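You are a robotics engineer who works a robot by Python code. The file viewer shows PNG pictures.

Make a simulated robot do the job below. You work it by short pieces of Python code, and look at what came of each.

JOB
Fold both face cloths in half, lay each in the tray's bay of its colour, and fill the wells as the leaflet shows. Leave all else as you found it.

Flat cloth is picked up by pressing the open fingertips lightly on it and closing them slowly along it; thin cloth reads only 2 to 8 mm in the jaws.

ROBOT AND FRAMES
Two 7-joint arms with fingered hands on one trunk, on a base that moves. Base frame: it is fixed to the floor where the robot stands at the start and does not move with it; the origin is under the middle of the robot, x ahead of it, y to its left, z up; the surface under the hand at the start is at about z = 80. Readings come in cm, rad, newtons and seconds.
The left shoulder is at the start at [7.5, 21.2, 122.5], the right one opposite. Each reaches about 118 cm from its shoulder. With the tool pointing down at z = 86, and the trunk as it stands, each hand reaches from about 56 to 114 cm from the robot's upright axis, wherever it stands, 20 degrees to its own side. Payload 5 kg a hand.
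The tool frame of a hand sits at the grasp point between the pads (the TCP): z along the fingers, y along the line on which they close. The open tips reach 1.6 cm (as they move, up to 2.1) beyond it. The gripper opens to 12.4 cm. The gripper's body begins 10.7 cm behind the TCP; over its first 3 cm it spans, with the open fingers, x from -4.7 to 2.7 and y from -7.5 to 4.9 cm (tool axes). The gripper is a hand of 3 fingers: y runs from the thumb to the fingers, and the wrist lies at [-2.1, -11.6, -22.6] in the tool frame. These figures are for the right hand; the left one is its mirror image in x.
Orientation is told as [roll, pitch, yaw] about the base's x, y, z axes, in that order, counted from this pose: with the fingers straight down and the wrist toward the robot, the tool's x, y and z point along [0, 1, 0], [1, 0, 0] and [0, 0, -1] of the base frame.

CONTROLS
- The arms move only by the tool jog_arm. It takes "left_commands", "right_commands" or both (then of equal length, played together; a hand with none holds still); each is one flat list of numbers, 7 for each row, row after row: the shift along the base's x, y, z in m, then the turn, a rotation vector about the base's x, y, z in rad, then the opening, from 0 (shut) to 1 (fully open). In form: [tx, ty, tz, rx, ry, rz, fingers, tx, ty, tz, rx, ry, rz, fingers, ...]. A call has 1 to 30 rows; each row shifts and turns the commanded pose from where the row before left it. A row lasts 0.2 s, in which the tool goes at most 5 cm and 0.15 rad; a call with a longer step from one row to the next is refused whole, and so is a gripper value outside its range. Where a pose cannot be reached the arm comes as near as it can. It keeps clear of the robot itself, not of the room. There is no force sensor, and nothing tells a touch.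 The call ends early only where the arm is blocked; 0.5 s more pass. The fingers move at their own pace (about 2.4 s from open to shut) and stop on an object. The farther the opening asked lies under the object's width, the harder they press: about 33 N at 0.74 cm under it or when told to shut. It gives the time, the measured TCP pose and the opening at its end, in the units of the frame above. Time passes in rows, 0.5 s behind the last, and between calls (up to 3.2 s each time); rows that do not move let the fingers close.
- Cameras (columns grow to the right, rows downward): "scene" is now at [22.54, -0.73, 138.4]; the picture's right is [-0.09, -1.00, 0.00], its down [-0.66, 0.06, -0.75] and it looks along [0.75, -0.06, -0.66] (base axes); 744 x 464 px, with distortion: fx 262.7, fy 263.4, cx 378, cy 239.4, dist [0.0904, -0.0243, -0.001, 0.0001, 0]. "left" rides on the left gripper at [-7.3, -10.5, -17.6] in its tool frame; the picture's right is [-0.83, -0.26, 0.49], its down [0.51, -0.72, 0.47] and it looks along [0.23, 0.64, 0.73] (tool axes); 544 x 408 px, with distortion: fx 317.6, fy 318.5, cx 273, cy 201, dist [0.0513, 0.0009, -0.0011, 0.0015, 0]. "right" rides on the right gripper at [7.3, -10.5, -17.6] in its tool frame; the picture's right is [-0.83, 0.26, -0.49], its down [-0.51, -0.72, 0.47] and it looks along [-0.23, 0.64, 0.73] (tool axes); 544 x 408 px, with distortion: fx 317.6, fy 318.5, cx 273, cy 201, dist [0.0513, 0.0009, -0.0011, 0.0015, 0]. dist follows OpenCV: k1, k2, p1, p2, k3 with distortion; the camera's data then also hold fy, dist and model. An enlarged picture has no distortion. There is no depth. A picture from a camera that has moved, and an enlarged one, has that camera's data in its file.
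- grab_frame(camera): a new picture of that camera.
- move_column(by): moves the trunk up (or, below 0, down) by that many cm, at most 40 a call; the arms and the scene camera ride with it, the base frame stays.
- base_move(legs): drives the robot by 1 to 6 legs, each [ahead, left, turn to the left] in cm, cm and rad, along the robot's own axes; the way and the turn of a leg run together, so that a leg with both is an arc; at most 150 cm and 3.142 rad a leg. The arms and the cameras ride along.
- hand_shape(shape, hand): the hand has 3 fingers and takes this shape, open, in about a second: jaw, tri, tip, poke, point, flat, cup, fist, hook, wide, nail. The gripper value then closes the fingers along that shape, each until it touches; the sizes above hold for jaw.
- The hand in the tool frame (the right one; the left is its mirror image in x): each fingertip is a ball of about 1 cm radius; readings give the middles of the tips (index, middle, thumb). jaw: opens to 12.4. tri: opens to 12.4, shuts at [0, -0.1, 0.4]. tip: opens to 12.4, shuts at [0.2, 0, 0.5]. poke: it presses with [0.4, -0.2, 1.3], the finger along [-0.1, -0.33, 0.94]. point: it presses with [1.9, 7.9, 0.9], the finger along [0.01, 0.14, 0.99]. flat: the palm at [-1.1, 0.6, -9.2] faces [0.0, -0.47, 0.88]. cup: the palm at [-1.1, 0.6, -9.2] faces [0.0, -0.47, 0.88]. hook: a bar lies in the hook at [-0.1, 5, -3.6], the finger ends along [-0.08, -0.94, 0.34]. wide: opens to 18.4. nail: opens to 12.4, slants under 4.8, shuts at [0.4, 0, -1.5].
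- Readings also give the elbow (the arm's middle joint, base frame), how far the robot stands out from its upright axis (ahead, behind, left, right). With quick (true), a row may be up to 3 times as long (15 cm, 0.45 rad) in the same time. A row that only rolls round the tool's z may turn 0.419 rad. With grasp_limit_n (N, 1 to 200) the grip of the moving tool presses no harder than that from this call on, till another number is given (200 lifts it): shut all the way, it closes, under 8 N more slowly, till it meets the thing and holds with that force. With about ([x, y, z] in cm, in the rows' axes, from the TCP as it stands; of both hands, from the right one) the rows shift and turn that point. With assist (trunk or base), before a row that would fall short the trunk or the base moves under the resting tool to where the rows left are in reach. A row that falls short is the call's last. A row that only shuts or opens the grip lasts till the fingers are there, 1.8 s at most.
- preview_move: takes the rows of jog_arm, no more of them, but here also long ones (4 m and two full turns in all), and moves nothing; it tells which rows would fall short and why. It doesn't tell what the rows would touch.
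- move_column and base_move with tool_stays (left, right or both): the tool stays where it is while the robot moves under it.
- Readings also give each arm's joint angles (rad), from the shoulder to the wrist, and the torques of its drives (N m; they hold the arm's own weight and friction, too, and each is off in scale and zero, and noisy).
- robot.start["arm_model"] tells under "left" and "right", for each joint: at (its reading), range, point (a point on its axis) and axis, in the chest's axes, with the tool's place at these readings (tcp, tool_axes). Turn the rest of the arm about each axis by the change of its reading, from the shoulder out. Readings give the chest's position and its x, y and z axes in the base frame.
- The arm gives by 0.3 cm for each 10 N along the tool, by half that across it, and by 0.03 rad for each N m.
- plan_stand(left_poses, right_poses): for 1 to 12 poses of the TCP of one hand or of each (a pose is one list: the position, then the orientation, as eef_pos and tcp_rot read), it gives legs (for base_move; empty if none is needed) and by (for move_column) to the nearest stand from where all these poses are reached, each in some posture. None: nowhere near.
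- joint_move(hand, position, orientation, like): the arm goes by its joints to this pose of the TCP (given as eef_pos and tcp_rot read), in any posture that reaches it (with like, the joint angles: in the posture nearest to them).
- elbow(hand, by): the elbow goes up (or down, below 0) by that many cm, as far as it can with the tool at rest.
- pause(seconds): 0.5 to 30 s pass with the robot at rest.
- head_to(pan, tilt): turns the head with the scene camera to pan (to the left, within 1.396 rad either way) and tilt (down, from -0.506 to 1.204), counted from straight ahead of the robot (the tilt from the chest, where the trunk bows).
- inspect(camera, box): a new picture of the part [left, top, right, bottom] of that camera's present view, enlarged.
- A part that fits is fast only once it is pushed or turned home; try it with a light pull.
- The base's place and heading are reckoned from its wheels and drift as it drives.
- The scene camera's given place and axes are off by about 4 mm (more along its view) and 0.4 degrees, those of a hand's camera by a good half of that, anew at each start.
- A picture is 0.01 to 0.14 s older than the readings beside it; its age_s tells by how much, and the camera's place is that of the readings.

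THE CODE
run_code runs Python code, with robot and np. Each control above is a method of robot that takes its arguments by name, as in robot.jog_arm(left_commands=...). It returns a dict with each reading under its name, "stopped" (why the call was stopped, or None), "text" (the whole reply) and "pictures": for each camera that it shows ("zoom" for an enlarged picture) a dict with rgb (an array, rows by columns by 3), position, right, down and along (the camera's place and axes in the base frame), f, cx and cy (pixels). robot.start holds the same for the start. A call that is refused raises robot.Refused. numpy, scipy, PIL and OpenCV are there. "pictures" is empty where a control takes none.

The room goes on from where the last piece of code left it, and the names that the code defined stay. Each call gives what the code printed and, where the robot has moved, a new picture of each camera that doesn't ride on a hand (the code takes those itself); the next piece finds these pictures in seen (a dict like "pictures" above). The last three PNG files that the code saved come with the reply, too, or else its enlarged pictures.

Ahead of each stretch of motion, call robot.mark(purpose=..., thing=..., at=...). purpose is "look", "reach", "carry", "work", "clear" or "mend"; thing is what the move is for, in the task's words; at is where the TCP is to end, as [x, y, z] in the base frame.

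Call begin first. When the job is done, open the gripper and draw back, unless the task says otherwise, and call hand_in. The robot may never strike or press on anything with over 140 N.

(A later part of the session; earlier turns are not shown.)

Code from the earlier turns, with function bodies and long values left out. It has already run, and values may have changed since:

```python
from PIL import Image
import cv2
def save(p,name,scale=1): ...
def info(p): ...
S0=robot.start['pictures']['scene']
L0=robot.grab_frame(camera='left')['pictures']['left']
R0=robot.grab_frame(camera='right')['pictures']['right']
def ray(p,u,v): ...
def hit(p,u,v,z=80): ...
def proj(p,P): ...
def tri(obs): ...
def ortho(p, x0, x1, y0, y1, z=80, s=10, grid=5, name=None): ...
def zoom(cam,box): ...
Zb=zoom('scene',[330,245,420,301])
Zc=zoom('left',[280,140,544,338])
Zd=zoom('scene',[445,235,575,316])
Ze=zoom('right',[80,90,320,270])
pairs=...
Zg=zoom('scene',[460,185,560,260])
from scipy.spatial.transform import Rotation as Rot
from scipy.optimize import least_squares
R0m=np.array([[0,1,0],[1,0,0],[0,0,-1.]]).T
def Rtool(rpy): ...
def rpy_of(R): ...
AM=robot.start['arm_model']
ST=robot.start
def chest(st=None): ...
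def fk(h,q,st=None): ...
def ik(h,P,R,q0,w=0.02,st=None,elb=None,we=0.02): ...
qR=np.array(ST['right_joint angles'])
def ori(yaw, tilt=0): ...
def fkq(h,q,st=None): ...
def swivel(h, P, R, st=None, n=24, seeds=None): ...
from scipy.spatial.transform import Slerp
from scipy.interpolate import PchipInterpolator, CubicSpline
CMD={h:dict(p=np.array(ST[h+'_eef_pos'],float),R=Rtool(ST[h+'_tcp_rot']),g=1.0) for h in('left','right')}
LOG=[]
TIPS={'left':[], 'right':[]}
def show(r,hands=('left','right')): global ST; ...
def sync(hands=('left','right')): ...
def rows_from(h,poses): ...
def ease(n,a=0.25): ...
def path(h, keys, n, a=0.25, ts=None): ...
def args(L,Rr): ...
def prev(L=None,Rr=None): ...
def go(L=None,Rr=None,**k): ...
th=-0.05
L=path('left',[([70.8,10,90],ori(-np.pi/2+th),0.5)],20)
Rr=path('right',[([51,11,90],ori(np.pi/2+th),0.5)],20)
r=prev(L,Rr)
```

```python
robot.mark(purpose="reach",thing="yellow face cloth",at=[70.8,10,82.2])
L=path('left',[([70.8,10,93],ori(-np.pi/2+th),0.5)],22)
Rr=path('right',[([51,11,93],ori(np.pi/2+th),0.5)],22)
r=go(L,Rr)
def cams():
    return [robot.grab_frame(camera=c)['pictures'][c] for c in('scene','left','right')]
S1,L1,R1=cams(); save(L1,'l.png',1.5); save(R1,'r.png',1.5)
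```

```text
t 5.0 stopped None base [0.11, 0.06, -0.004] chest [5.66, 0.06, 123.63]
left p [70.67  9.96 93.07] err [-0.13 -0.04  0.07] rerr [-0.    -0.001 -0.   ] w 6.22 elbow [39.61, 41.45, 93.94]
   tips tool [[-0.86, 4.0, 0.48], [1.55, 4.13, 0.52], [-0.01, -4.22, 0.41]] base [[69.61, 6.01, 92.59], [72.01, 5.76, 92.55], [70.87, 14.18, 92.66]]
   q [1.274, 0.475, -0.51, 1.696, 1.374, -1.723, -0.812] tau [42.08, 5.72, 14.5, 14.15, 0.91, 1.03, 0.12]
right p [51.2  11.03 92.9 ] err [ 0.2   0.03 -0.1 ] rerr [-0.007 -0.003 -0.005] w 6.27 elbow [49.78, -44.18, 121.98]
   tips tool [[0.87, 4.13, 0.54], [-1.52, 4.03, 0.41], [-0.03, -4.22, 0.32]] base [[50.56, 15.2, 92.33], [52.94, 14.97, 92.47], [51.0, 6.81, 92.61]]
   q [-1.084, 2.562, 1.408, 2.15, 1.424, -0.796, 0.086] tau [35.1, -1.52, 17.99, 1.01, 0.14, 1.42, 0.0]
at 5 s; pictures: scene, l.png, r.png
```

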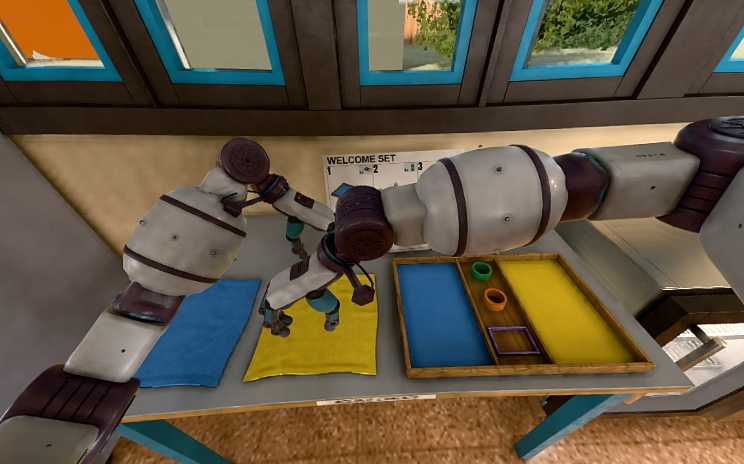

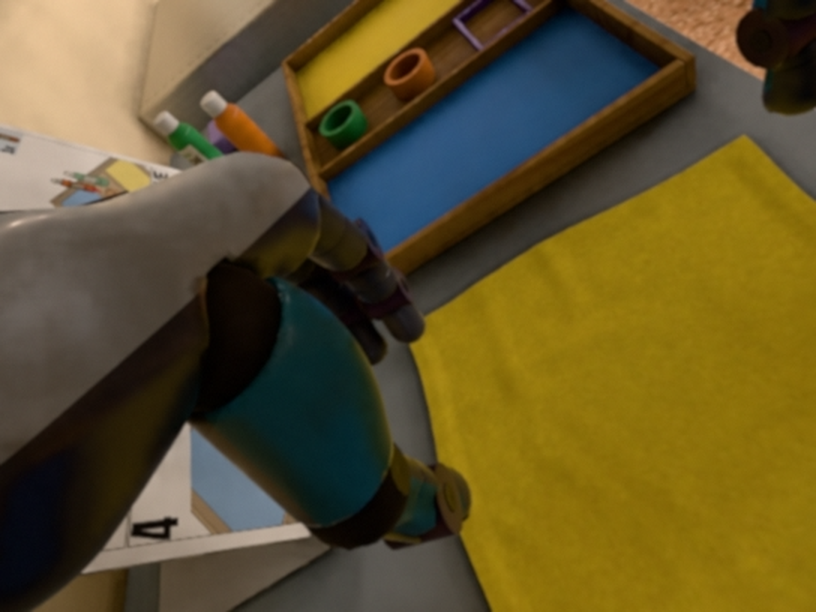

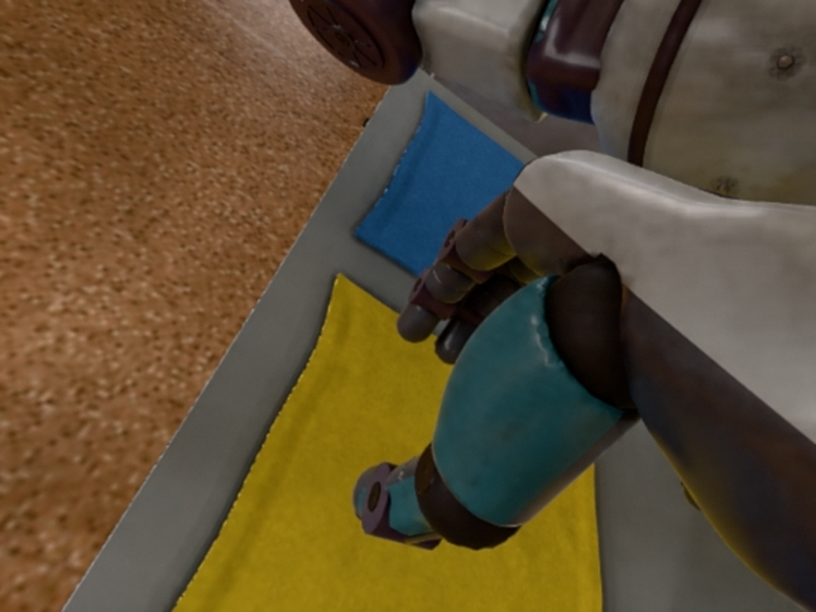

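```python
def zat(cam,P,half=None,pic=None):
    pic=pic or robot.grab_frame(camera=cam)['pictures'][cam]
    u,v=proj(pic,P); H,W=pic['rgb'].shape[:2]
    hw=half or W/12; hh=hw*H/W
    u=np.clip(u,hw,W-hw); v=np.clip(v,hh,H-hh)
    return zoom(cam,[round(u-hw),round(v-hh),round(u+hw),round(v+hh)])
def sheet(items,name,size=160,mag=2,cols=4):
    # items: (label,pic,u,v): crops centred on u,v with ticks, to read pixel offsets
    tiles=[]
    for lab,p,u,v in items:
        M=np.array([[mag,0,size*mag/2-u*mag],[0,mag,size*mag/2-v*mag]],float)
        t=cv2.warpAffine(np.ascontiguousarray(p['rgb']),M,(size*mag,size*mag),flags=cv2.INTER_CUBIC)
        t=np.clip(255*(t/255.)**0.7,0,255).astype(np.uint8)
        c=size*mag//2
        for d in(1,-1):
            cv2.line(t,(c+5*d,c),(c+14*d,c),(255,0,0),1); cv2.line(t,(c,c+5*d),(c,c+14*d),(255,0,0),1)
        cv2.putText(t,lab,(3,14),0,0.45,(255,255,255),1); t[:,0]=255;t[0]=255; tiles.append(t)
    while len(tiles)%cols: tiles.append(np.zeros_like(tiles[0]))
    Image.fromarray(np.vstack([np.hstack(tiles[i:i+cols]) for i in range(0,len(tiles),cols)])).save(name)
G={'yNR':(46.2,-1.9,80.3),'yFR':(73.8,-3.6,80.3),'yNL':(47.6,25,80.3),'bNR':(47.3,29.8,80.3),'bNL':(48.8,57.1,80.3),'bFR':(75.3,28.5,80.3),'tNL':(44.6,-8.4,82.6),'tFR':(75,-58.5,82.8)}
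ZZ={}
for k,c in(('yNR','scene'),('yNR','left'),('yFR','left'),('yNL','scene'),('yNL','right'),('bNR','scene'),('bNR','right'),('bNL','right'),('bFR','scene'),('tNL','scene'),('tNL','left'),('tFR','left')):
    ZZ[k,c]=zat(c,G[k],pic={'scene':S1,'left':L1,'right':R1}[c])
sheet([(k+' '+c,p,*proj(p,G[k])) for (k,c),p in ZZ.items()],'a.png',size=300,mag=1)
for (k,c),p in ZZ.items(): print(k,c,proj(p,G[k]).round(0))
```

```text
yNR scene [371. 236.]
yNR left [276. 204.]
yFR left [274. 207.]
yNL scene [365. 234.]
yNL right [269. 205.]
bNR scene [364. 232.]
bNR right [271. 207.]
bNL right [270. 203.]
bFR scene [362. 228.]
tNL scene [375. 234.]
tNL left [275. 205.]
tFR left [273. 200.]
at 5 s; pictures: a.png
```

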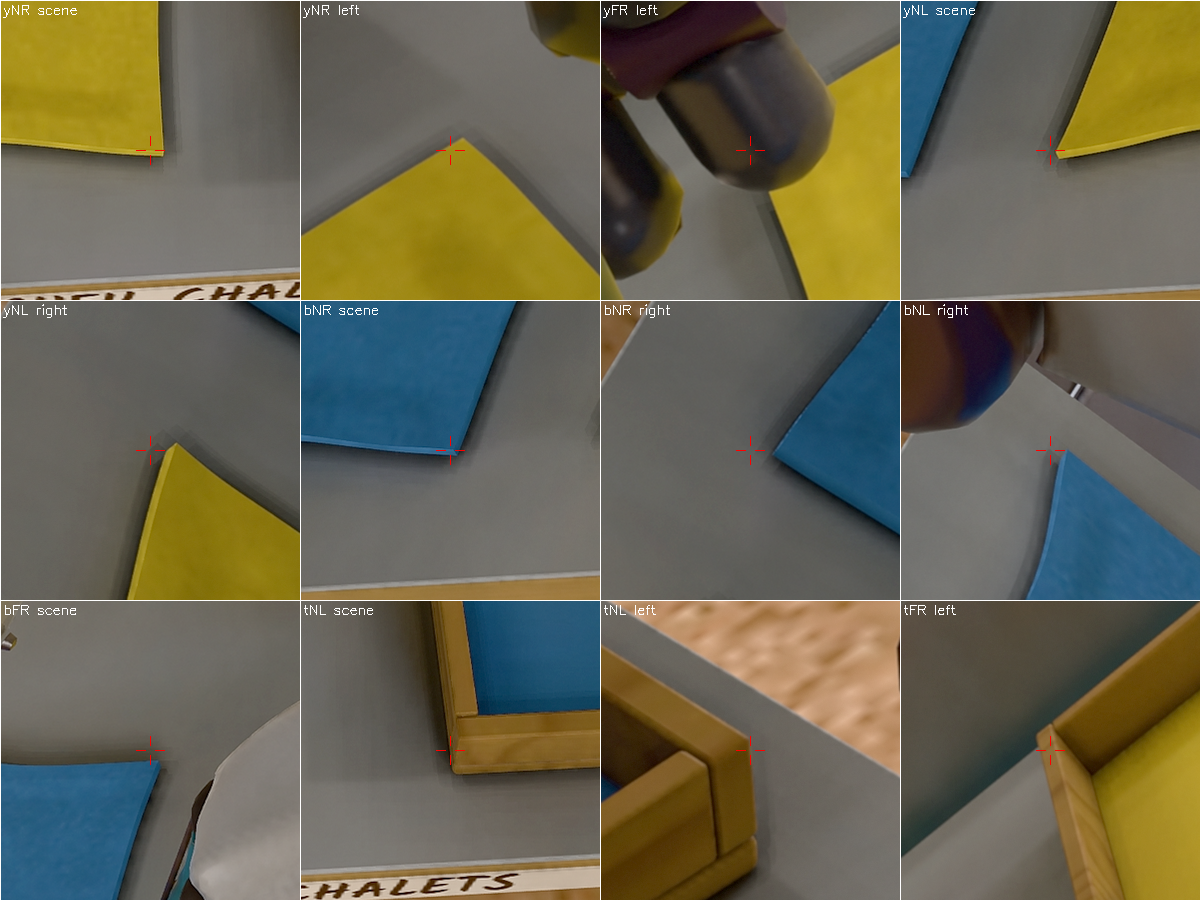

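```python
OBS=[] # (point, cam, pic, u, v, posekey)
def add(pt,cam,pic,u,v): OBS.append((pt,cam,pic,float(u),float(v)))
def addt(pt,k,c,du,dv):
    p=ZZ[k,c]; u,v=proj(p,G[k]); add(pt,c,p,u+du-150,v+dv-150)
addt('yNR','yNR','scene',163,152); addt('yNR','yNR','left',163,138)
addt('yNL','yNL','scene',157,152); addt('yNL','yNL','right',177,143)
addt('bNR','bNR','scene',156,151); addt('bNR','bNR','right',177,153)
addt('bNL','bNL','right',168,150); add('bNL','scene',S0,66.5,395.5)
addt('bFR','bFR','scene',159,161); add('bFR','left',L0,291/1.5,535/1.5)
addt('tNL','tNL','scene',155,132); addt('tNL','tNL','left',150,141)
addt('tNLb','tNL','scene',155,173); addt('tNLb','tNL','left',157,270)
addt('tray FR top','tFR','left',137,136); addt('yellow bay FR floor','tFR','left',192,173)
for k,(a,b) in pairs.items():
    if k=='yellow bay FL floor': continue
    if k=='blue bay FR floor': continue
    add(k,'scene',Zd,*a); add(k,'right',Ze,b[0]/1.5,b[1]/1.5)
for k,(a,b) in {'orange cap':((305,208),(521,78)),'green cap':((345,108),(690,53))}.items():
    add(k,'scene',Zg,*a); add(k,'right',Ze,b[0]/1.5,b[1]/1.5)
add('yFR','scene',Zb,367,238); add('yFR','left',Zc,345,215)
add('tFL','scene',Zb,521,103); add('tFL','left',Zc,413,73)
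add('leafBL','scene',Zb,17,97); add('leafBL','left',Zc,63,201)
add('green ring top','left',L1,338/1.5,118/1.5)
add('orange ring top','left',L1,404/1.5,68/1.5); add('orange ring top','scene',Zd,303,343); add('orange ring top','right',R0,109/1.5,354/1.5)
def corr(p,d,e=None):
    A=np.array([p['right'],p['down'],p['along']]).T
    q=dict(p); pos=np.array(p['position'])+A@d[3:]; A=A@Rot.from_rotvec(d[:3]).as_matrix()
    if e is not None: pos=pos+e[3:]; A=Rot.from_rotvec(e[:3]).as_matrix()@A
    q['position']=pos; q['right'],q['down'],q['along']=A.T
    return q
MNT={c:np.zeros(6) for c in('scene','left','right')}
def pkey(c,p): return (c,)+tuple(np.round(p['position'],1))+tuple(np.round(p['along'],2))
def bundle(prior={},verbose=True,extra=None):
    global PTS,PERR
    names=sorted({o[0] for o in OBS}); keys=sorted({pkey(o[1],o[2]) for o in OBS})
    X0=[]
    for n in names:
        ob=[(o[2],o[3],o[4]) for o in OBS if o[0]==n]
        X0.append(prior[n][0] if n in prior else tri(ob)[0])
    cs=['scene','left','right']
    sg={'scene':np.array([.007]*3+[.3,.3,.5]),'left':np.array([.004]*3+[.2,.2,.3]),'right':np.array([.004]*3+[.2,.2,.3])}
    se=np.array([.002]*3+[.08]*3)
    def un(x): return x[:18].reshape(3,6),x[18:18+6*len(keys)].reshape(-1,6),x[18+6*len(keys):].reshape(-1,3)
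    def f(x):
        M,E,X=un(x); r=[]
        for n,c,p,u,v in OBS:
            q=corr(p,M[cs.index(c)],E[keys.index(pkey(c,p))])
            sig=max(0.8,p['f']*0.0015)
            r.append((proj(q,X[names.index(n)])-[u,v])/sig)
        r+= [M[i]/sg[c] for i,c in enumerate(cs)]+[e/se for e in E]
        for n,(P,s) in prior.items(): r.append((X[names.index(n)]-P)/s)
        if extra: r.append(np.atleast_1d(extra(dict(zip(names,X)))))
        return np.concatenate(r)
    s=least_squares(f,np.concatenate([np.zeros(18+6*len(keys)),np.ravel(X0)]),loss='soft_l1',x_scale='jac')
    M,E,X=un(s.x); C=np.linalg.pinv(s.jac.T@s.jac); sd=np.sqrt(np.diag(C))[18+6*len(keys):].reshape(-1,3)
    for i,c in enumerate(cs): MNT[c]=M[i]
    PTS=dict(zip(names,X)); PERR=dict(zip(keys,E))
    if verbose:
        print('cost',s.cost,{c:MNT[c].round(3).tolist() for c in cs})
        for i,n in enumerate(names):
            print(n,X[i].round(2),sd[i].round(2),[round(float(np.linalg.norm(s.fun[2*j:2*j+2])),1) for j,o in enumerate(OBS) if o[0]==n])
def C(p,c): return corr(p,MNT[c],PERR.get(pkey(c,p)))
bundle()
```

```text
cost 5.3752380798233235 {'scene': [0.006, -0.001, 0.004, -0.336, -0.006, -0.261], 'left': [-0.001, -0.0, -0.0, -0.156, 0.007, 0.096], 'right': [0.0, -0.0, -0.0, -0.04, 0.004, 0.109]}
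bFR [75.39 28.75 80.2 ] [0.43 0.41 0.59] [0.1, 0.1]
bNL [49.28 57.89 80.12] [0.36 1.15 0.85] [0.0, 0.0]
bNR [47.91 30.67 79.68] [0.28 0.59 0.85] [0.2, 0.2]
div L far top [ 75.84 -28.24  82.63] [0.3  0.19 0.39] [0.4, 0.2]
div R far top [ 75.3  -39.58  82.74] [0.31 0.22 0.41] [0.2, 0.1]
green cap [ 90.25 -46.37  91.73] [0.48 0.28 0.4 ] [0.7, 0.3]
green ring top [ 70.74 -33.68  83.78] [0.23 0.19 0.34] [0.7, 0.7, 0.9]
leafBL [82.63  9.08 80.17] [0.65 0.23 0.8 ] [0.3, 0.2]
leaflet BR [ 82.93 -33.06  80.84] [0.36 0.21 0.43] [0.6, 0.3]
orange cap [ 82.2  -40.69  91.75] [0.37 0.23 0.36] [0.0, 0.0]
orange ring top [ 61.24 -33.41  83.6 ] [0.21 0.18 0.34] [0.6, 1.1, 0.6]
tFL [77.29 -9.52 83.43] [0.48 0.26 0.6 ] [0.2, 0.1]
tNL [45.11 -8.03 83.29] [0.19 0.18 0.3 ] [0.5, 0.3]
tNLb [45.04 -8.24 80.16] [0.19 0.18 0.33] [0.2, 0.1]
tray FR top [ 75.16 -58.32  83.53] [0.31 0.35 0.41] [0.7, 0.2, 0.2]
yFR [73.77 -3.68 80.74] [0.42 0.19 0.61] [0.3, 0.1]
yNL [48.01 25.58 80.12] [0.28 0.52 0.88] [0.4, 0.3]
yNR [46.27 -1.83 80.63] [0.19 0.17 0.31] [0.6, 0.3]
yellow bay FR floor [ 74.4  -57.49  81.56] [0.3  0.34 0.43] [0.3, 0.8, 0.4]
at 5 s; pictures: none, as the robot has not moved
```

```python
a=ortho(C(S1,'scene'),42,80,-10,32,z=80.45,s=14); b=ortho(C(S0,'scene'),42,80,-10,32,z=80.45,s=14)
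c=ortho(C(L1,'left'),42,80,-10,32,z=80.45,s=14); d=ortho(C(R1,'right'),42,80,-10,32,z=80.45,s=14)
save(np.vstack([np.hstack([a,b]),np.hstack([c,d])]),'o.png')
qR=np.array(ST['right_joint angles'])
for y,z,t in((11.7,81.7,0),(11.7,96,0),(0,83,0.5),(-23,84,0.5),(-10,97,0),(25,82,0)):
    q,e,pts=ik('right',np.array([51,y,z]),ori(np.pi/2+th,t),qR,w=0.3); print(y,z,t,q.round(2),round(e,2),pts[3].round(0))
```

```text
11.7 81.7 0 [-1.13  2.55  1.2   2.12  1.24 -0.56  0.11] 4.09 [ 49. -45. 119.]
11.7 96 0 [-1.13  2.55  1.53  2.17  1.45 -0.87  0.07] 1.01 [ 49. -45. 120.]
0 83 0.5 [-0.87  2.39  0.65  2.11  0.88  0.33  0.34] 0.02 [ 44. -52. 128.]
-23 84 0.5 [-1.13  1.81  1.06  1.99  2.79 -0.73 -1.83] 0.03 [ 22. -67. 120.]
-10 97 0 [-1.07  2.07  1.49  2.28  1.76 -0.9  -0.41] 0.01 [ 33. -61. 123.]
25 82 0 [-1.13  2.55  1.22  2.15  1.13 -0.44  0.23] 18.78 [ 49. -45. 119.]
at 5 s; pictures: o.png
```

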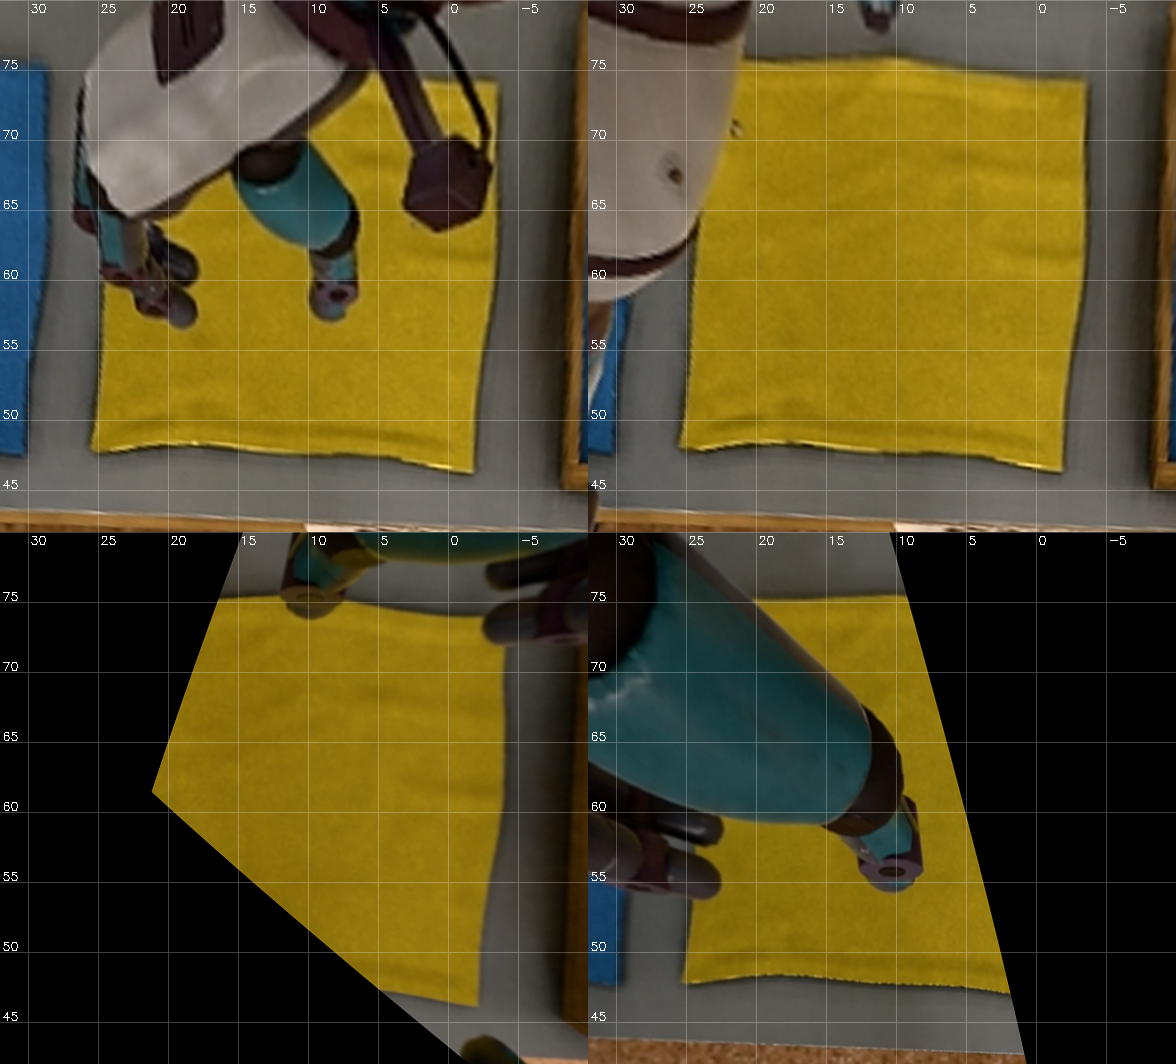

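```python
def hitx(p,u,v,x):
    d=ray(p,u,v)[0]; o=np.array(p['position']); return o+d*(x-o[0])/d[0]
s0=C(S0,'scene')
print('table far corners',hit(s0,196,217,80.1),hit(s0,535,206,80.1),'near',hit(s0,27,423,80.1),hit(s0,696,386,80.1))
for u,v in((4,135),(70,207),(140,280)): print(hitx(s0,u,v,110))
print('floor line',hit(s0,0,443,0),hit(s0,48,462,0))
print('legs',hit(s0,521,459,0))
print(ST['stands out'])
a=zoom('scene',[0,120,260,464]); save(a,'a.png')
b=zoom('right',[200,0,544,160]); save(b,'b.png',1.5)
```

```text
table far corners [108.01826924  58.72862647  80.1       ] [103.46605096 -67.76820256  80.1       ] near [45.0085535  61.50632639 80.1       ] [ 40.09028885 -64.41826331  80.1       ]
[110.          96.43593408 108.84553355]
[110.          96.14941793  84.92920157]
[110.          95.37807136  47.37028541]
floor line [ 68.96996331 151.64140473   0.        ] [ 60.82459072 126.75705414   0.        ]
legs [ 43.87220742 -58.86150582   0.        ]
[79.1, 26.3, 50.8, 52.3]
at 5 s; pictures: a.png, b.png
```

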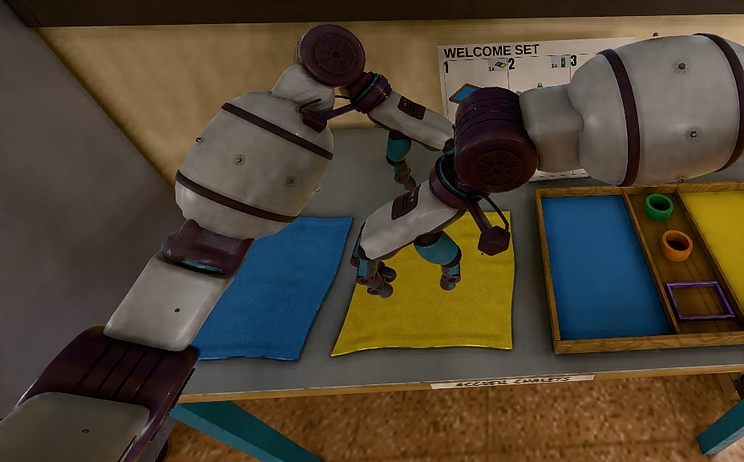

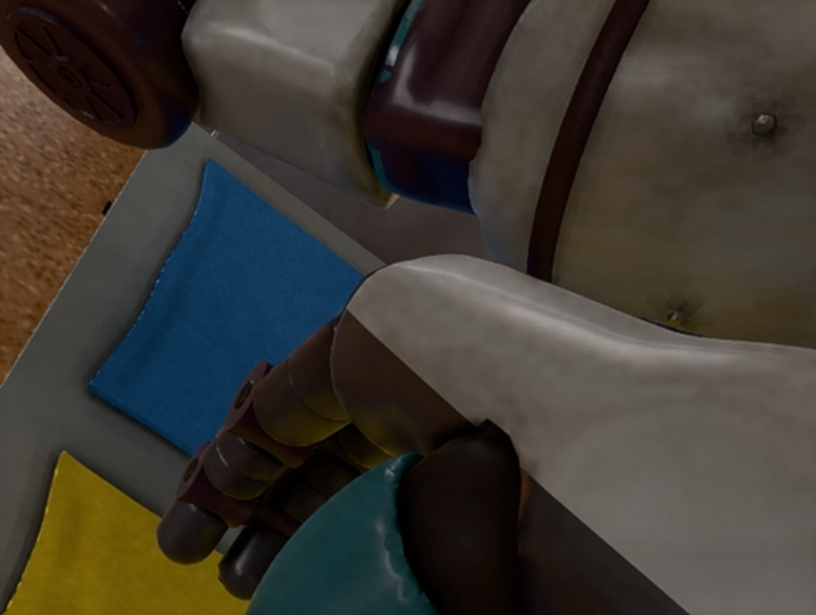

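```python
robot.mark(purpose="reach",thing="yellow face cloth",at=[70.8,10.3,82.0])
r=robot.elbow(hand='left',by=15); show(r,['left'])
r=robot.base_move(legs=[[0,15,0]],tool_stays='both'); show(r)
S2,L2,R2=cams()
a=ortho(C(S2,'scene'),42,80,-10,32,z=80.45,s=14); b=ortho(C(S2,'scene'),42,80,22,64,z=80.45,s=14)
c=ortho(C(L2,'left'),42,80,-10,32,z=80.45,s=14); d=ortho(C(R2,'right'),42,80,-10,32,z=80.45,s=14)
save(np.vstack([np.hstack([a,b]),np.hstack([c,d])]),'o.png')
```

```text
t 6.8 stopped None base [0.11, 0.06, -0.004] chest [5.71, 0.0, 123.31]
left p [70.67  9.94 93.08] err [-0.13 -0.06  0.08] rerr [-0.001 -0.002  0.002] w 6.26 elbow [42.15, 51.92, 108.86]
   tips tool [[-0.86, 4.0, 0.48], [1.55, 4.13, 0.52], [-0.01, -4.22, 0.41]] base [[69.62, 5.99, 92.6], [72.02, 5.74, 92.57], [70.86, 14.16, 92.67]]
   q [1.656, 0.764, -1.141, 1.698, 1.749, -1.274, -0.803] tau [43.02, 6.51, 19.77, 7.13, 1.03, 1.0, 0.2]
t 10.5 stopped None base [-0.34, 15.13, -0.004] chest [5.81, 14.76, 123.72]
left p [70.8   9.7  93.09] err [ 0.   -0.3   0.09] rerr [-0.    -0.002  0.001] w 6.26 elbow [48.23, 57.2, 108.18]
   tips tool [[-0.86, 4.0, 0.48], [1.55, 4.13, 0.52], [-0.01, -4.22, 0.41]] base [[69.75, 5.75, 92.61], [72.15, 5.5, 92.57], [71.0, 13.92, 92.68]]
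   q [1.695, 0.522, -1.21, 1.644, 1.623, -1.218, -0.618] tau [47.29, 3.05, 20.06, 8.15, 0.56, 1.13, 0.25]
right p [51.36 10.75 92.88] err [ 0.36 -0.25 -0.12] rerr [-0.003 -0.001 -0.006] w 6.27 elbow [38.88, -42.3, 122.35]
   tips tool [[0.87, 4.13, 0.54], [-1.52, 4.03, 0.41], [-0.03, -4.22, 0.32]] base [[50.72, 14.92, 92.33], [53.1, 14.69, 92.46], [51.15, 6.53, 92.57]]
   q [-1.079, 2.215, 1.388, 2.253, 1.606, -0.801, -0.251] tau [29.63, -0.47, 16.06, 1.82, 0.56, 1.24, 0.01]
at 10 s; pictures: scene, o.png
```

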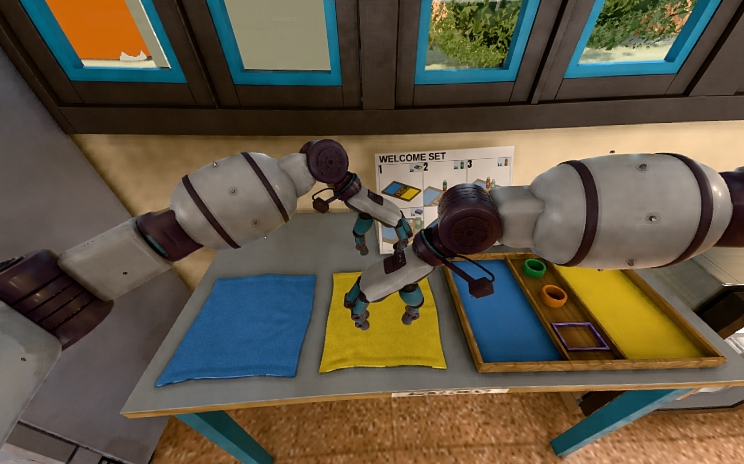

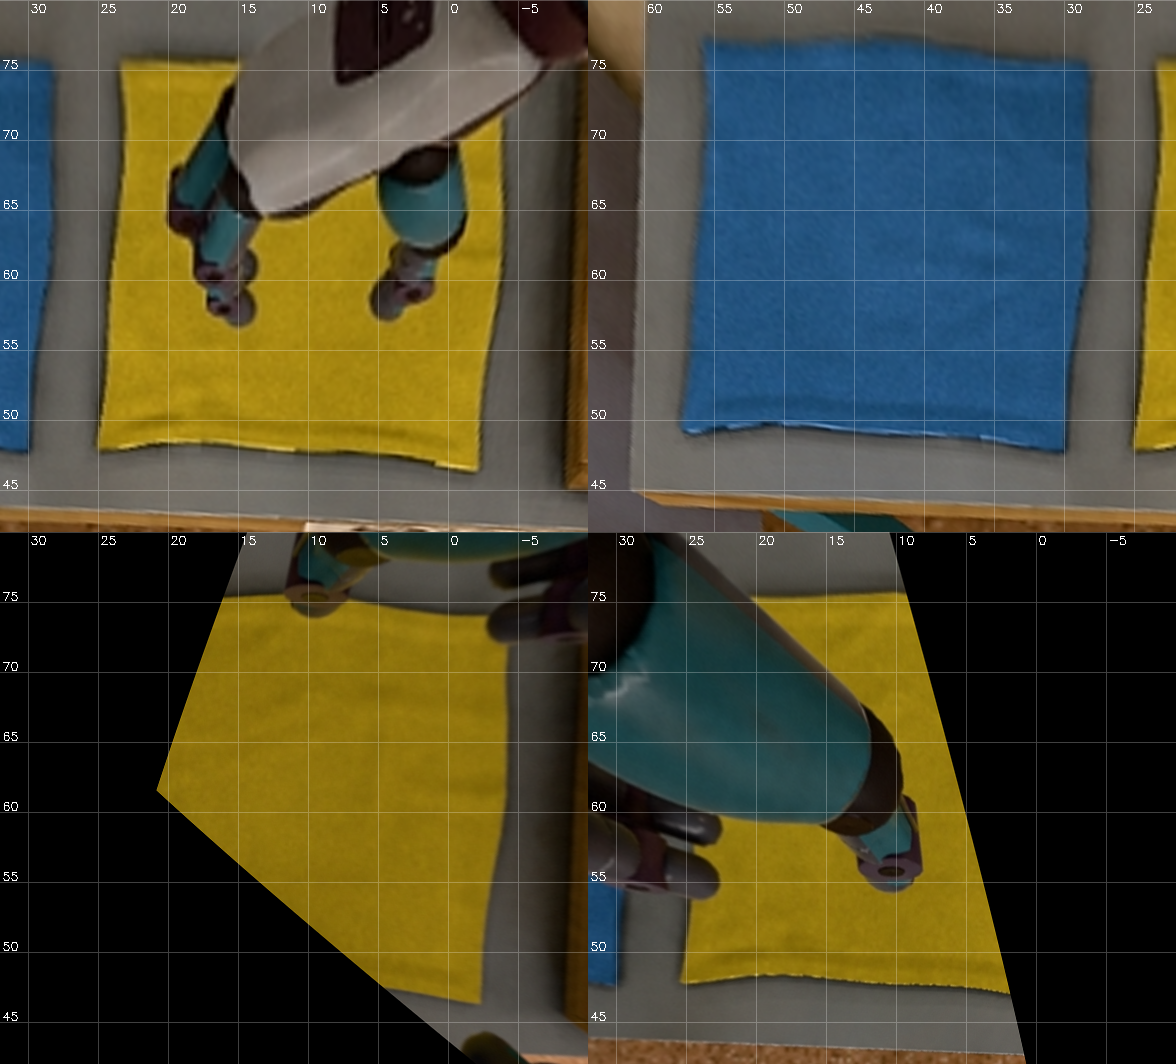

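```python
CMD['left']['p']=np.array([70.8,9.72,93.05]); CMD['right']['p']=np.array([51.3,10.75,92.92])
th=-0.06
L=path('left',[([70.8,9.9,84],ori(-np.pi/2+th),0.5),([70.8,9.9,81.85],None,0.5)],11,ts=[0.6,1])
Rr=path('right',[([51.4,11.1,84],ori(np.pi/2+th),0.5),([51.4,11.1,81.85],None,0.5)],11,ts=[0.6,1])
pr=prev(L,Rr)
if 'every row is in reach' in pr['text']:
    r=go(L,Rr)
    S3,L3,R3=cams()
    a=zat('scene',[51.4,11,81],half=55); b=zat('left',[70.8,9.9,81],half=110); c=zat('right',[51.4,11,81],half=110)
    save(a,'a.png'); save(np.hstack([b['rgb'],c['rgb']]),'b.png')
```

```text
every row is in reach
left fingertips at the last pose, as now bent (base frame): [[69.7, 5.9, 81.4], [72.0, 5.7, 81.4], [71.0, 14.1, 81.5]]
right fingertips at the last pose, as now bent (base frame): [[50.9, 15.2, 81.3], [53.2, 15.1, 81.3], [51.1, 6.9, 81.6]]
t 12.9 stopped None base [-0.34, 15.15, -0.004] chest [5.85, 15.03, 123.54]
left p [70.94  9.91 81.87] err [0.14 0.01 0.02] rerr [-0.    -0.004 -0.   ] w 6.26 elbow [46.44, 56.49, 103.32]
   tips tool [[-0.86, 4.0, 0.48], [1.55, 4.13, 0.52], [-0.01, -4.22, 0.41]] base [[69.84, 5.97, 81.39], [72.24, 5.69, 81.36], [71.19, 14.12, 81.46]]
   q [1.574, 0.51, -1.253, 1.578, 1.559, -1.121, -0.728] tau [45.27, 3.49, 18.85, 11.17, 0.69, 0.95, 0.18]
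right p [51.43 11.21 81.83] err [ 0.03  0.11 -0.02] rerr [-0.005 -0.002 -0.006] w 6.27 elbow [43.24, -38.12, 125.49]
   tips tool [[0.87, 4.13, 0.54], [-1.52, 4.03, 0.41], [-0.03, -4.22, 0.32]] base [[50.83, 15.39, 81.27], [53.21, 15.13, 81.4], [51.18, 7.0, 81.53]]
   q [-0.942, 2.347, 0.956, 2.18, 1.466, -0.457, -0.19] tau [31.6, -0.01, 14.64, 2.87, 0.33, 0.96, 0.04]
at 13 s; pictures: scene, a.png, b.png
```

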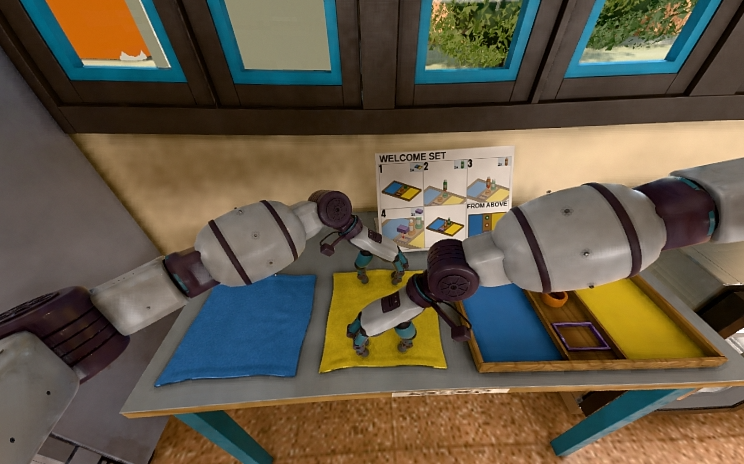

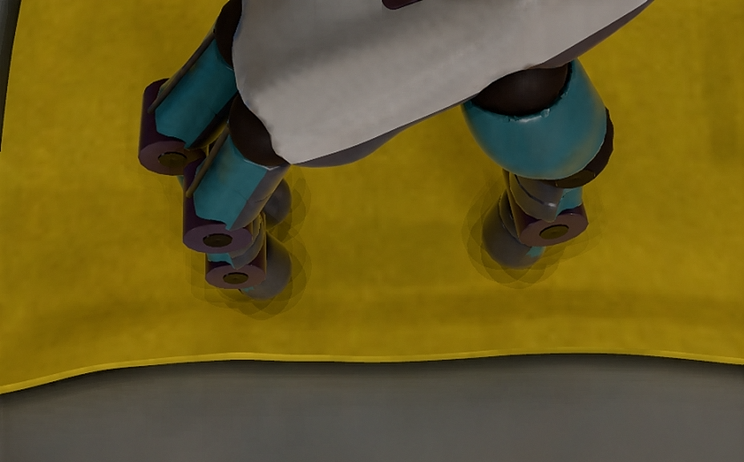

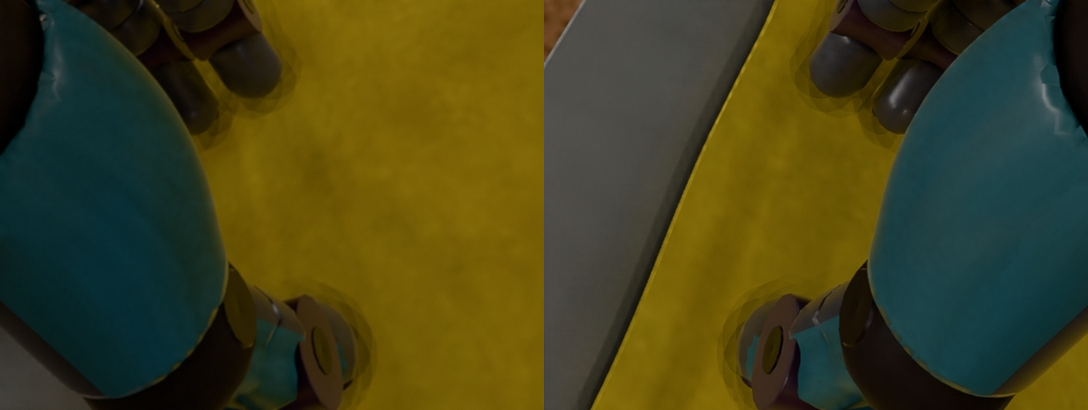

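```python
def sweep(pa,pb,box,zs,s=12,blur=12,ch=None):
    out=[]
    for z in zs:
        ims=[]
        for p in(pa,pb):
            g=ortho(p,*box,z=z,s=s,grid=0).astype(np.float32).mean(2); g=np.log(g+5)
            ims.append(cv2.GaussianBlur(g,(0,0),1.0)-cv2.GaussianBlur(g,(0,0),blur))
        m=8; res=cv2.matchTemplate(ims[0],ims[1][m:-m,m:-m],cv2.TM_CCOEFF_NORMED)
        i,j=np.unravel_index(res.argmax(),res.shape)
        out.append((round(z,2),round(float(res[m,m]),2),round(float(res.max()),2),(i-m)/s,(j-m)/s))
    return out
zs=np.arange(79.6,81.1,0.2)
for o in sweep(C(L2,'left'),C(L3,'left'),(58,68,-2,10),zs): print(np.round(o,2))
print()
for o in sweep(C(R2,'right'),C(R3,'right'),(46,50,6,27),zs): print(np.round(o,2))
a=ortho(C(L2,'left'),42,80,-12,20,z=80.3,s=14); b=ortho(C(L3,'left'),42,80,-12,20,z=80.3,s=14);c=ortho(C(R3,'right'),42,80,0,32,z=80.3,s=14)
save(np.hstack([a,b,c]),'o.png')
```

```text
[79.6   0.53  0.82  0.   -0.42]
[79.8   0.6   0.84  0.   -0.33]
[80.    0.67  0.85  0.   -0.25]
[80.2   0.74  0.86  0.   -0.25]
[80.4   0.8   0.87  0.   -0.17]
[80.6   0.85  0.88  0.   -0.08]
[80.8   0.88  0.88  0.    0.  ]
[81.    0.88  0.88  0.    0.  ]

[79.6   0.76  0.95  0.08  0.42]
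[79.8   0.81  0.96  0.08  0.33]
[80.    0.86  0.96  0.08  0.25]
[80.2   0.9   0.95  0.08  0.17]
[80.4   0.94  0.94  0.    0.08]
[80.6   0.95  0.95  0.    0.  ]
[80.8   0.96  0.96  0.   -0.08]
[81.    0.94  0.95  0.   -0.17]
at 13 s; pictures: o.png
```

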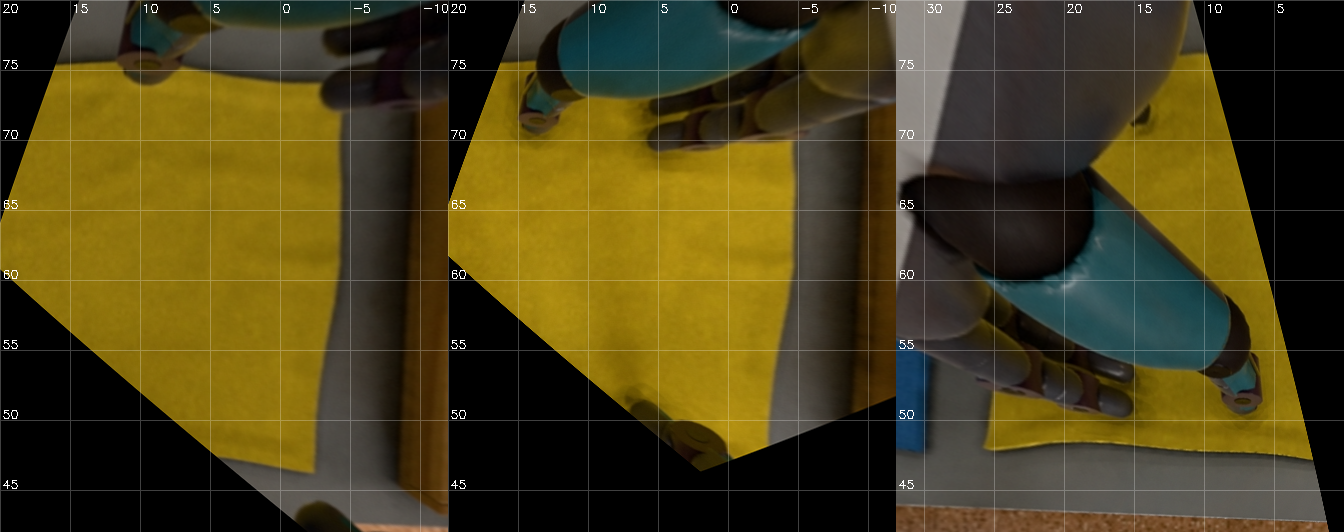

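```python
L=path('left',[([70.8,9.9,81.45],ori(-np.pi/2+th,-0.012),0.5)],2)
Rr=path('right',[([51.4,11.1,81.45],ori(np.pi/2+th,0.018),0.5)],2)
r=go(L,Rr)
```

```text
t 13.7 stopped None base [-0.34, 15.15, -0.002] chest [5.62, 14.98, 123.63]
left p [70.82  9.87 81.77] err [ 0.02 -0.03  0.32] rerr [ 0.004 -0.004  0.001] w 6.27 elbow [46.33, 56.67, 103.04]
   tips tool [[-0.86, 4.0, 0.48], [1.54, 4.13, 0.48], [-0.01, -4.22, 0.41]] base [[69.73, 5.92, 81.32], [72.11, 5.65, 81.33], [71.06, 14.08, 81.33]]
   q [1.569, 0.51, -1.25, 1.574, 1.562, -1.115, -0.737] tau [42.71, 2.28, 16.95, 9.0, -0.08, 0.93, 0.18]
right p [51.35 11.16 81.65] err [-0.05  0.06  0.2 ] rerr [-0.008 -0.006 -0.005] w 6.2 elbow [42.78, -38.65, 125.29]
   tips tool [[0.87, 4.13, 0.54], [-1.62, 4.07, 0.53], [-0.09, -4.18, 0.28]] base [[50.75, 15.34, 81.15], [53.23, 15.12, 81.17], [51.17, 6.99, 81.33]]
   q [-0.948, 2.34, 0.955, 2.178, 1.468, -0.443, -0.206] tau [30.62, 1.05, 12.52, 1.32, 0.14, 0.27, 0.1]
at 14 s; pictures: scene
```

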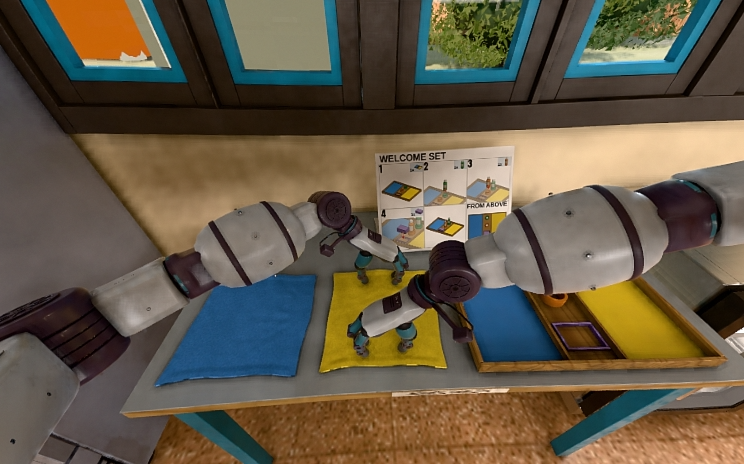

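```python
robot.mark(purpose="work",thing="fold the yellow face cloth in half",at=[70.0,-1,83])
gs=np.linspace(0.5,0,13)[1:]
L=[(CMD['left']['p'],CMD['left']['R'],g) for g in gs]; Rr=[(CMD['right']['p'],CMD['right']['R'],g) for g in gs]
r=go(L,Rr)
S4,L4,R4=cams()
a=zat('scene',[60,11,81],half=100); save(a,'a.png'); save(np.hstack([L4['rgb'],R4['rgb']]),'b.png',1.3)
ortho(C(S4,'scene'),42,80,-10,32,z=80.6,s=16,name='o.png')
```

```text
t 17.9 stopped None base [-0.34, 15.15, -0.004] chest [5.65, 14.96, 123.62]
left p [70.69  9.83 81.74] err [-0.11 -0.07  0.29] rerr [-0.    -0.002  0.002] w 0.79 elbow [46.42, 56.53, 102.78]
   tips tool [[-0.71, 1.41, 0.4], [1.47, 0.95, 0.27], [0.0, -0.68, 0.08]] base [[69.9, 8.46, 81.35], [72.1, 8.79, 81.49], [70.73, 10.51, 81.65]]
   q [1.567, 0.511, -1.248, 1.574, 1.564, -1.114, -0.738] tau [42.94, 4.84, 17.18, 9.53, 0.12, 0.99, 0.15]
right p [51.2  11.14 81.69] err [-0.2   0.04  0.24] rerr [-0.005 -0.005 -0.004] w 0.75 elbow [42.9, -38.45, 125.27]
   tips tool [[0.74, 1.27, 0.38], [-1.55, 1.08, 0.24], [-0.03, -0.68, 0.17]] base [[50.54, 12.46, 81.32], [52.82, 12.12, 81.47], [51.19, 10.46, 81.51]]
   q [-0.949, 2.339, 0.955, 2.178, 1.473, -0.442, -0.209] tau [30.83, 0.72, 14.68, 1.66, 0.07, 0.83, -0.02]
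at 21 s; pictures: scene, a.png, b.png, o.png
```

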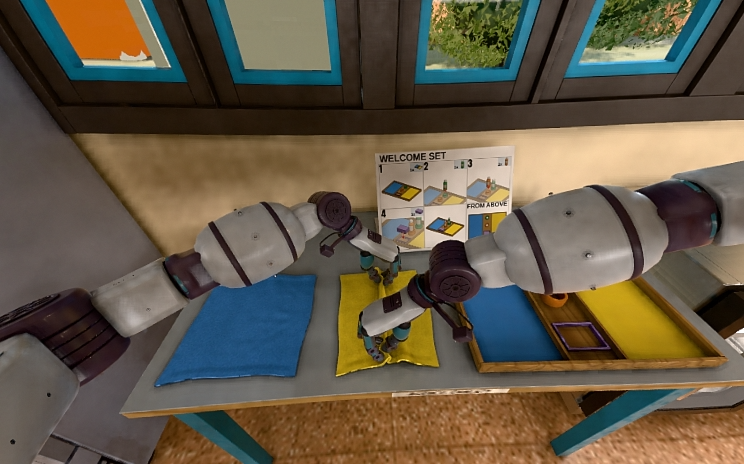

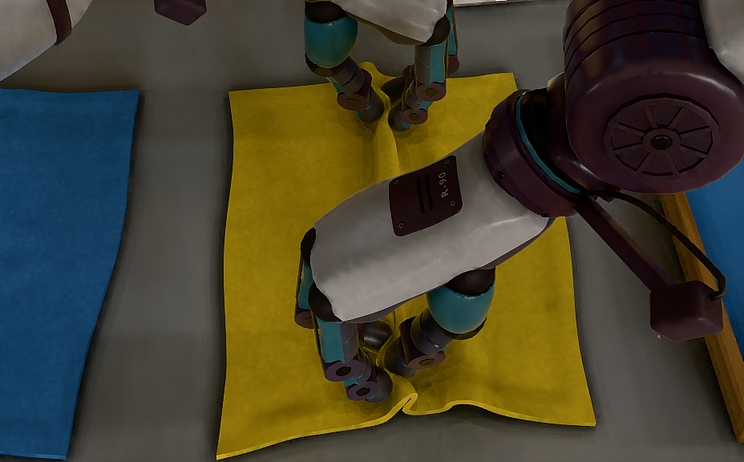

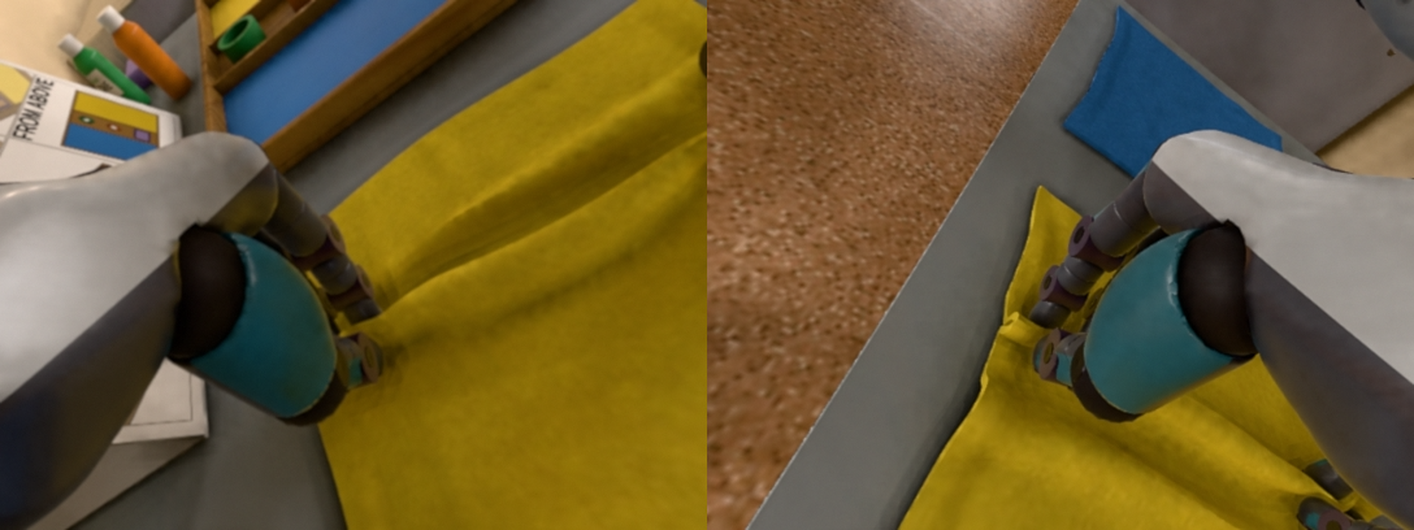

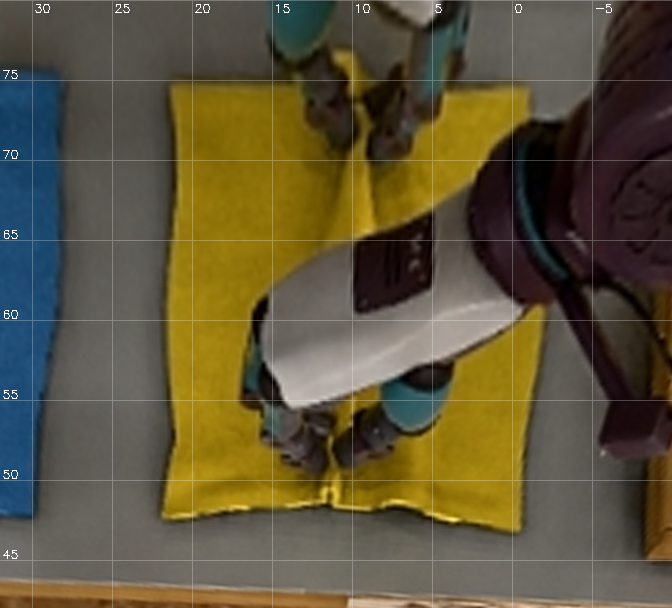

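```python
robot.mark(purpose="mend",thing="centre the pinch on the yellow face cloth",at=[70.8,10.6,81.4])
OL=ori(-np.pi/2+th,-0.07); OR=ori(np.pi/2+th,0.07)
g=0.21
L=[([70.8,9.95,81.7],CMD['left']['R'],0.12),([70.8,10.1,82.3],OL,g),([70.8,10.45,82.4],OL,g),([70.8,10.6,82.3],OL,g),([70.8,10.6,81.8],OL,g),([70.8,10.6,81.4],OL,g)]
Rr=[([51.4,11.05,81.7],CMD['right']['R'],0.12),([51.4,10.8,82.3],OR,g),([51.4,10.4,82.4],OR,g),([51.4,10.2,82.3],OR,g),([51.4,10.2,81.8],OR,g),([51.4,10.2,81.4],OR,g)]
r=go(L,Rr)
S5,L5,R5=cams()
a=zat('scene',[60,11,81],half=100); save(a,'a.png')
ortho(C(a,'scene'),42,80,-10,32,z=80.6,s=20,name='o.png')
```

```text
t 23.1 stopped None base [-0.34, 15.15, -0.002] chest [5.58, 14.96, 123.64]
left p [70.77 10.76 81.97] err [-0.03  0.16  0.57] rerr [ 0.008 -0.003  0.003] w 2.67 elbow [45.31, 57.52, 102.73]
   tips tool [[-0.79, 2.18, 0.5], [1.44, 2.16, 0.49], [0.01, -2.39, 0.33]] base [[69.86, 8.6, 81.6], [72.09, 8.5, 81.62], [70.92, 13.12, 81.49]]
   q [1.546, 0.538, -1.227, 1.578, 1.607, -1.087, -0.784] tau [40.79, 2.22, 14.98, 9.44, 0.74, 1.04, 0.23]
right p [51.43 10.23 81.91] err [0.03 0.03 0.51] rerr [-0.012 -0.001 -0.006] w 2.84 elbow [42.2, -39.64, 126.43]
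   tips tool [[0.81, 2.27, 0.56], [-1.52, 2.25, 0.53], [0.0, -2.52, 0.27]] base [[50.77, 12.58, 81.48], [53.1, 12.4, 81.51], [51.27, 7.74, 81.49]]
   q [-0.913, 2.321, 0.897, 2.175, 1.58, -0.367, -0.323] tau [27.29, 4.26, 11.51, -1.07, 0.06, 0.72, -0.21]
at 24 s; pictures: scene, a.png, o.png
```

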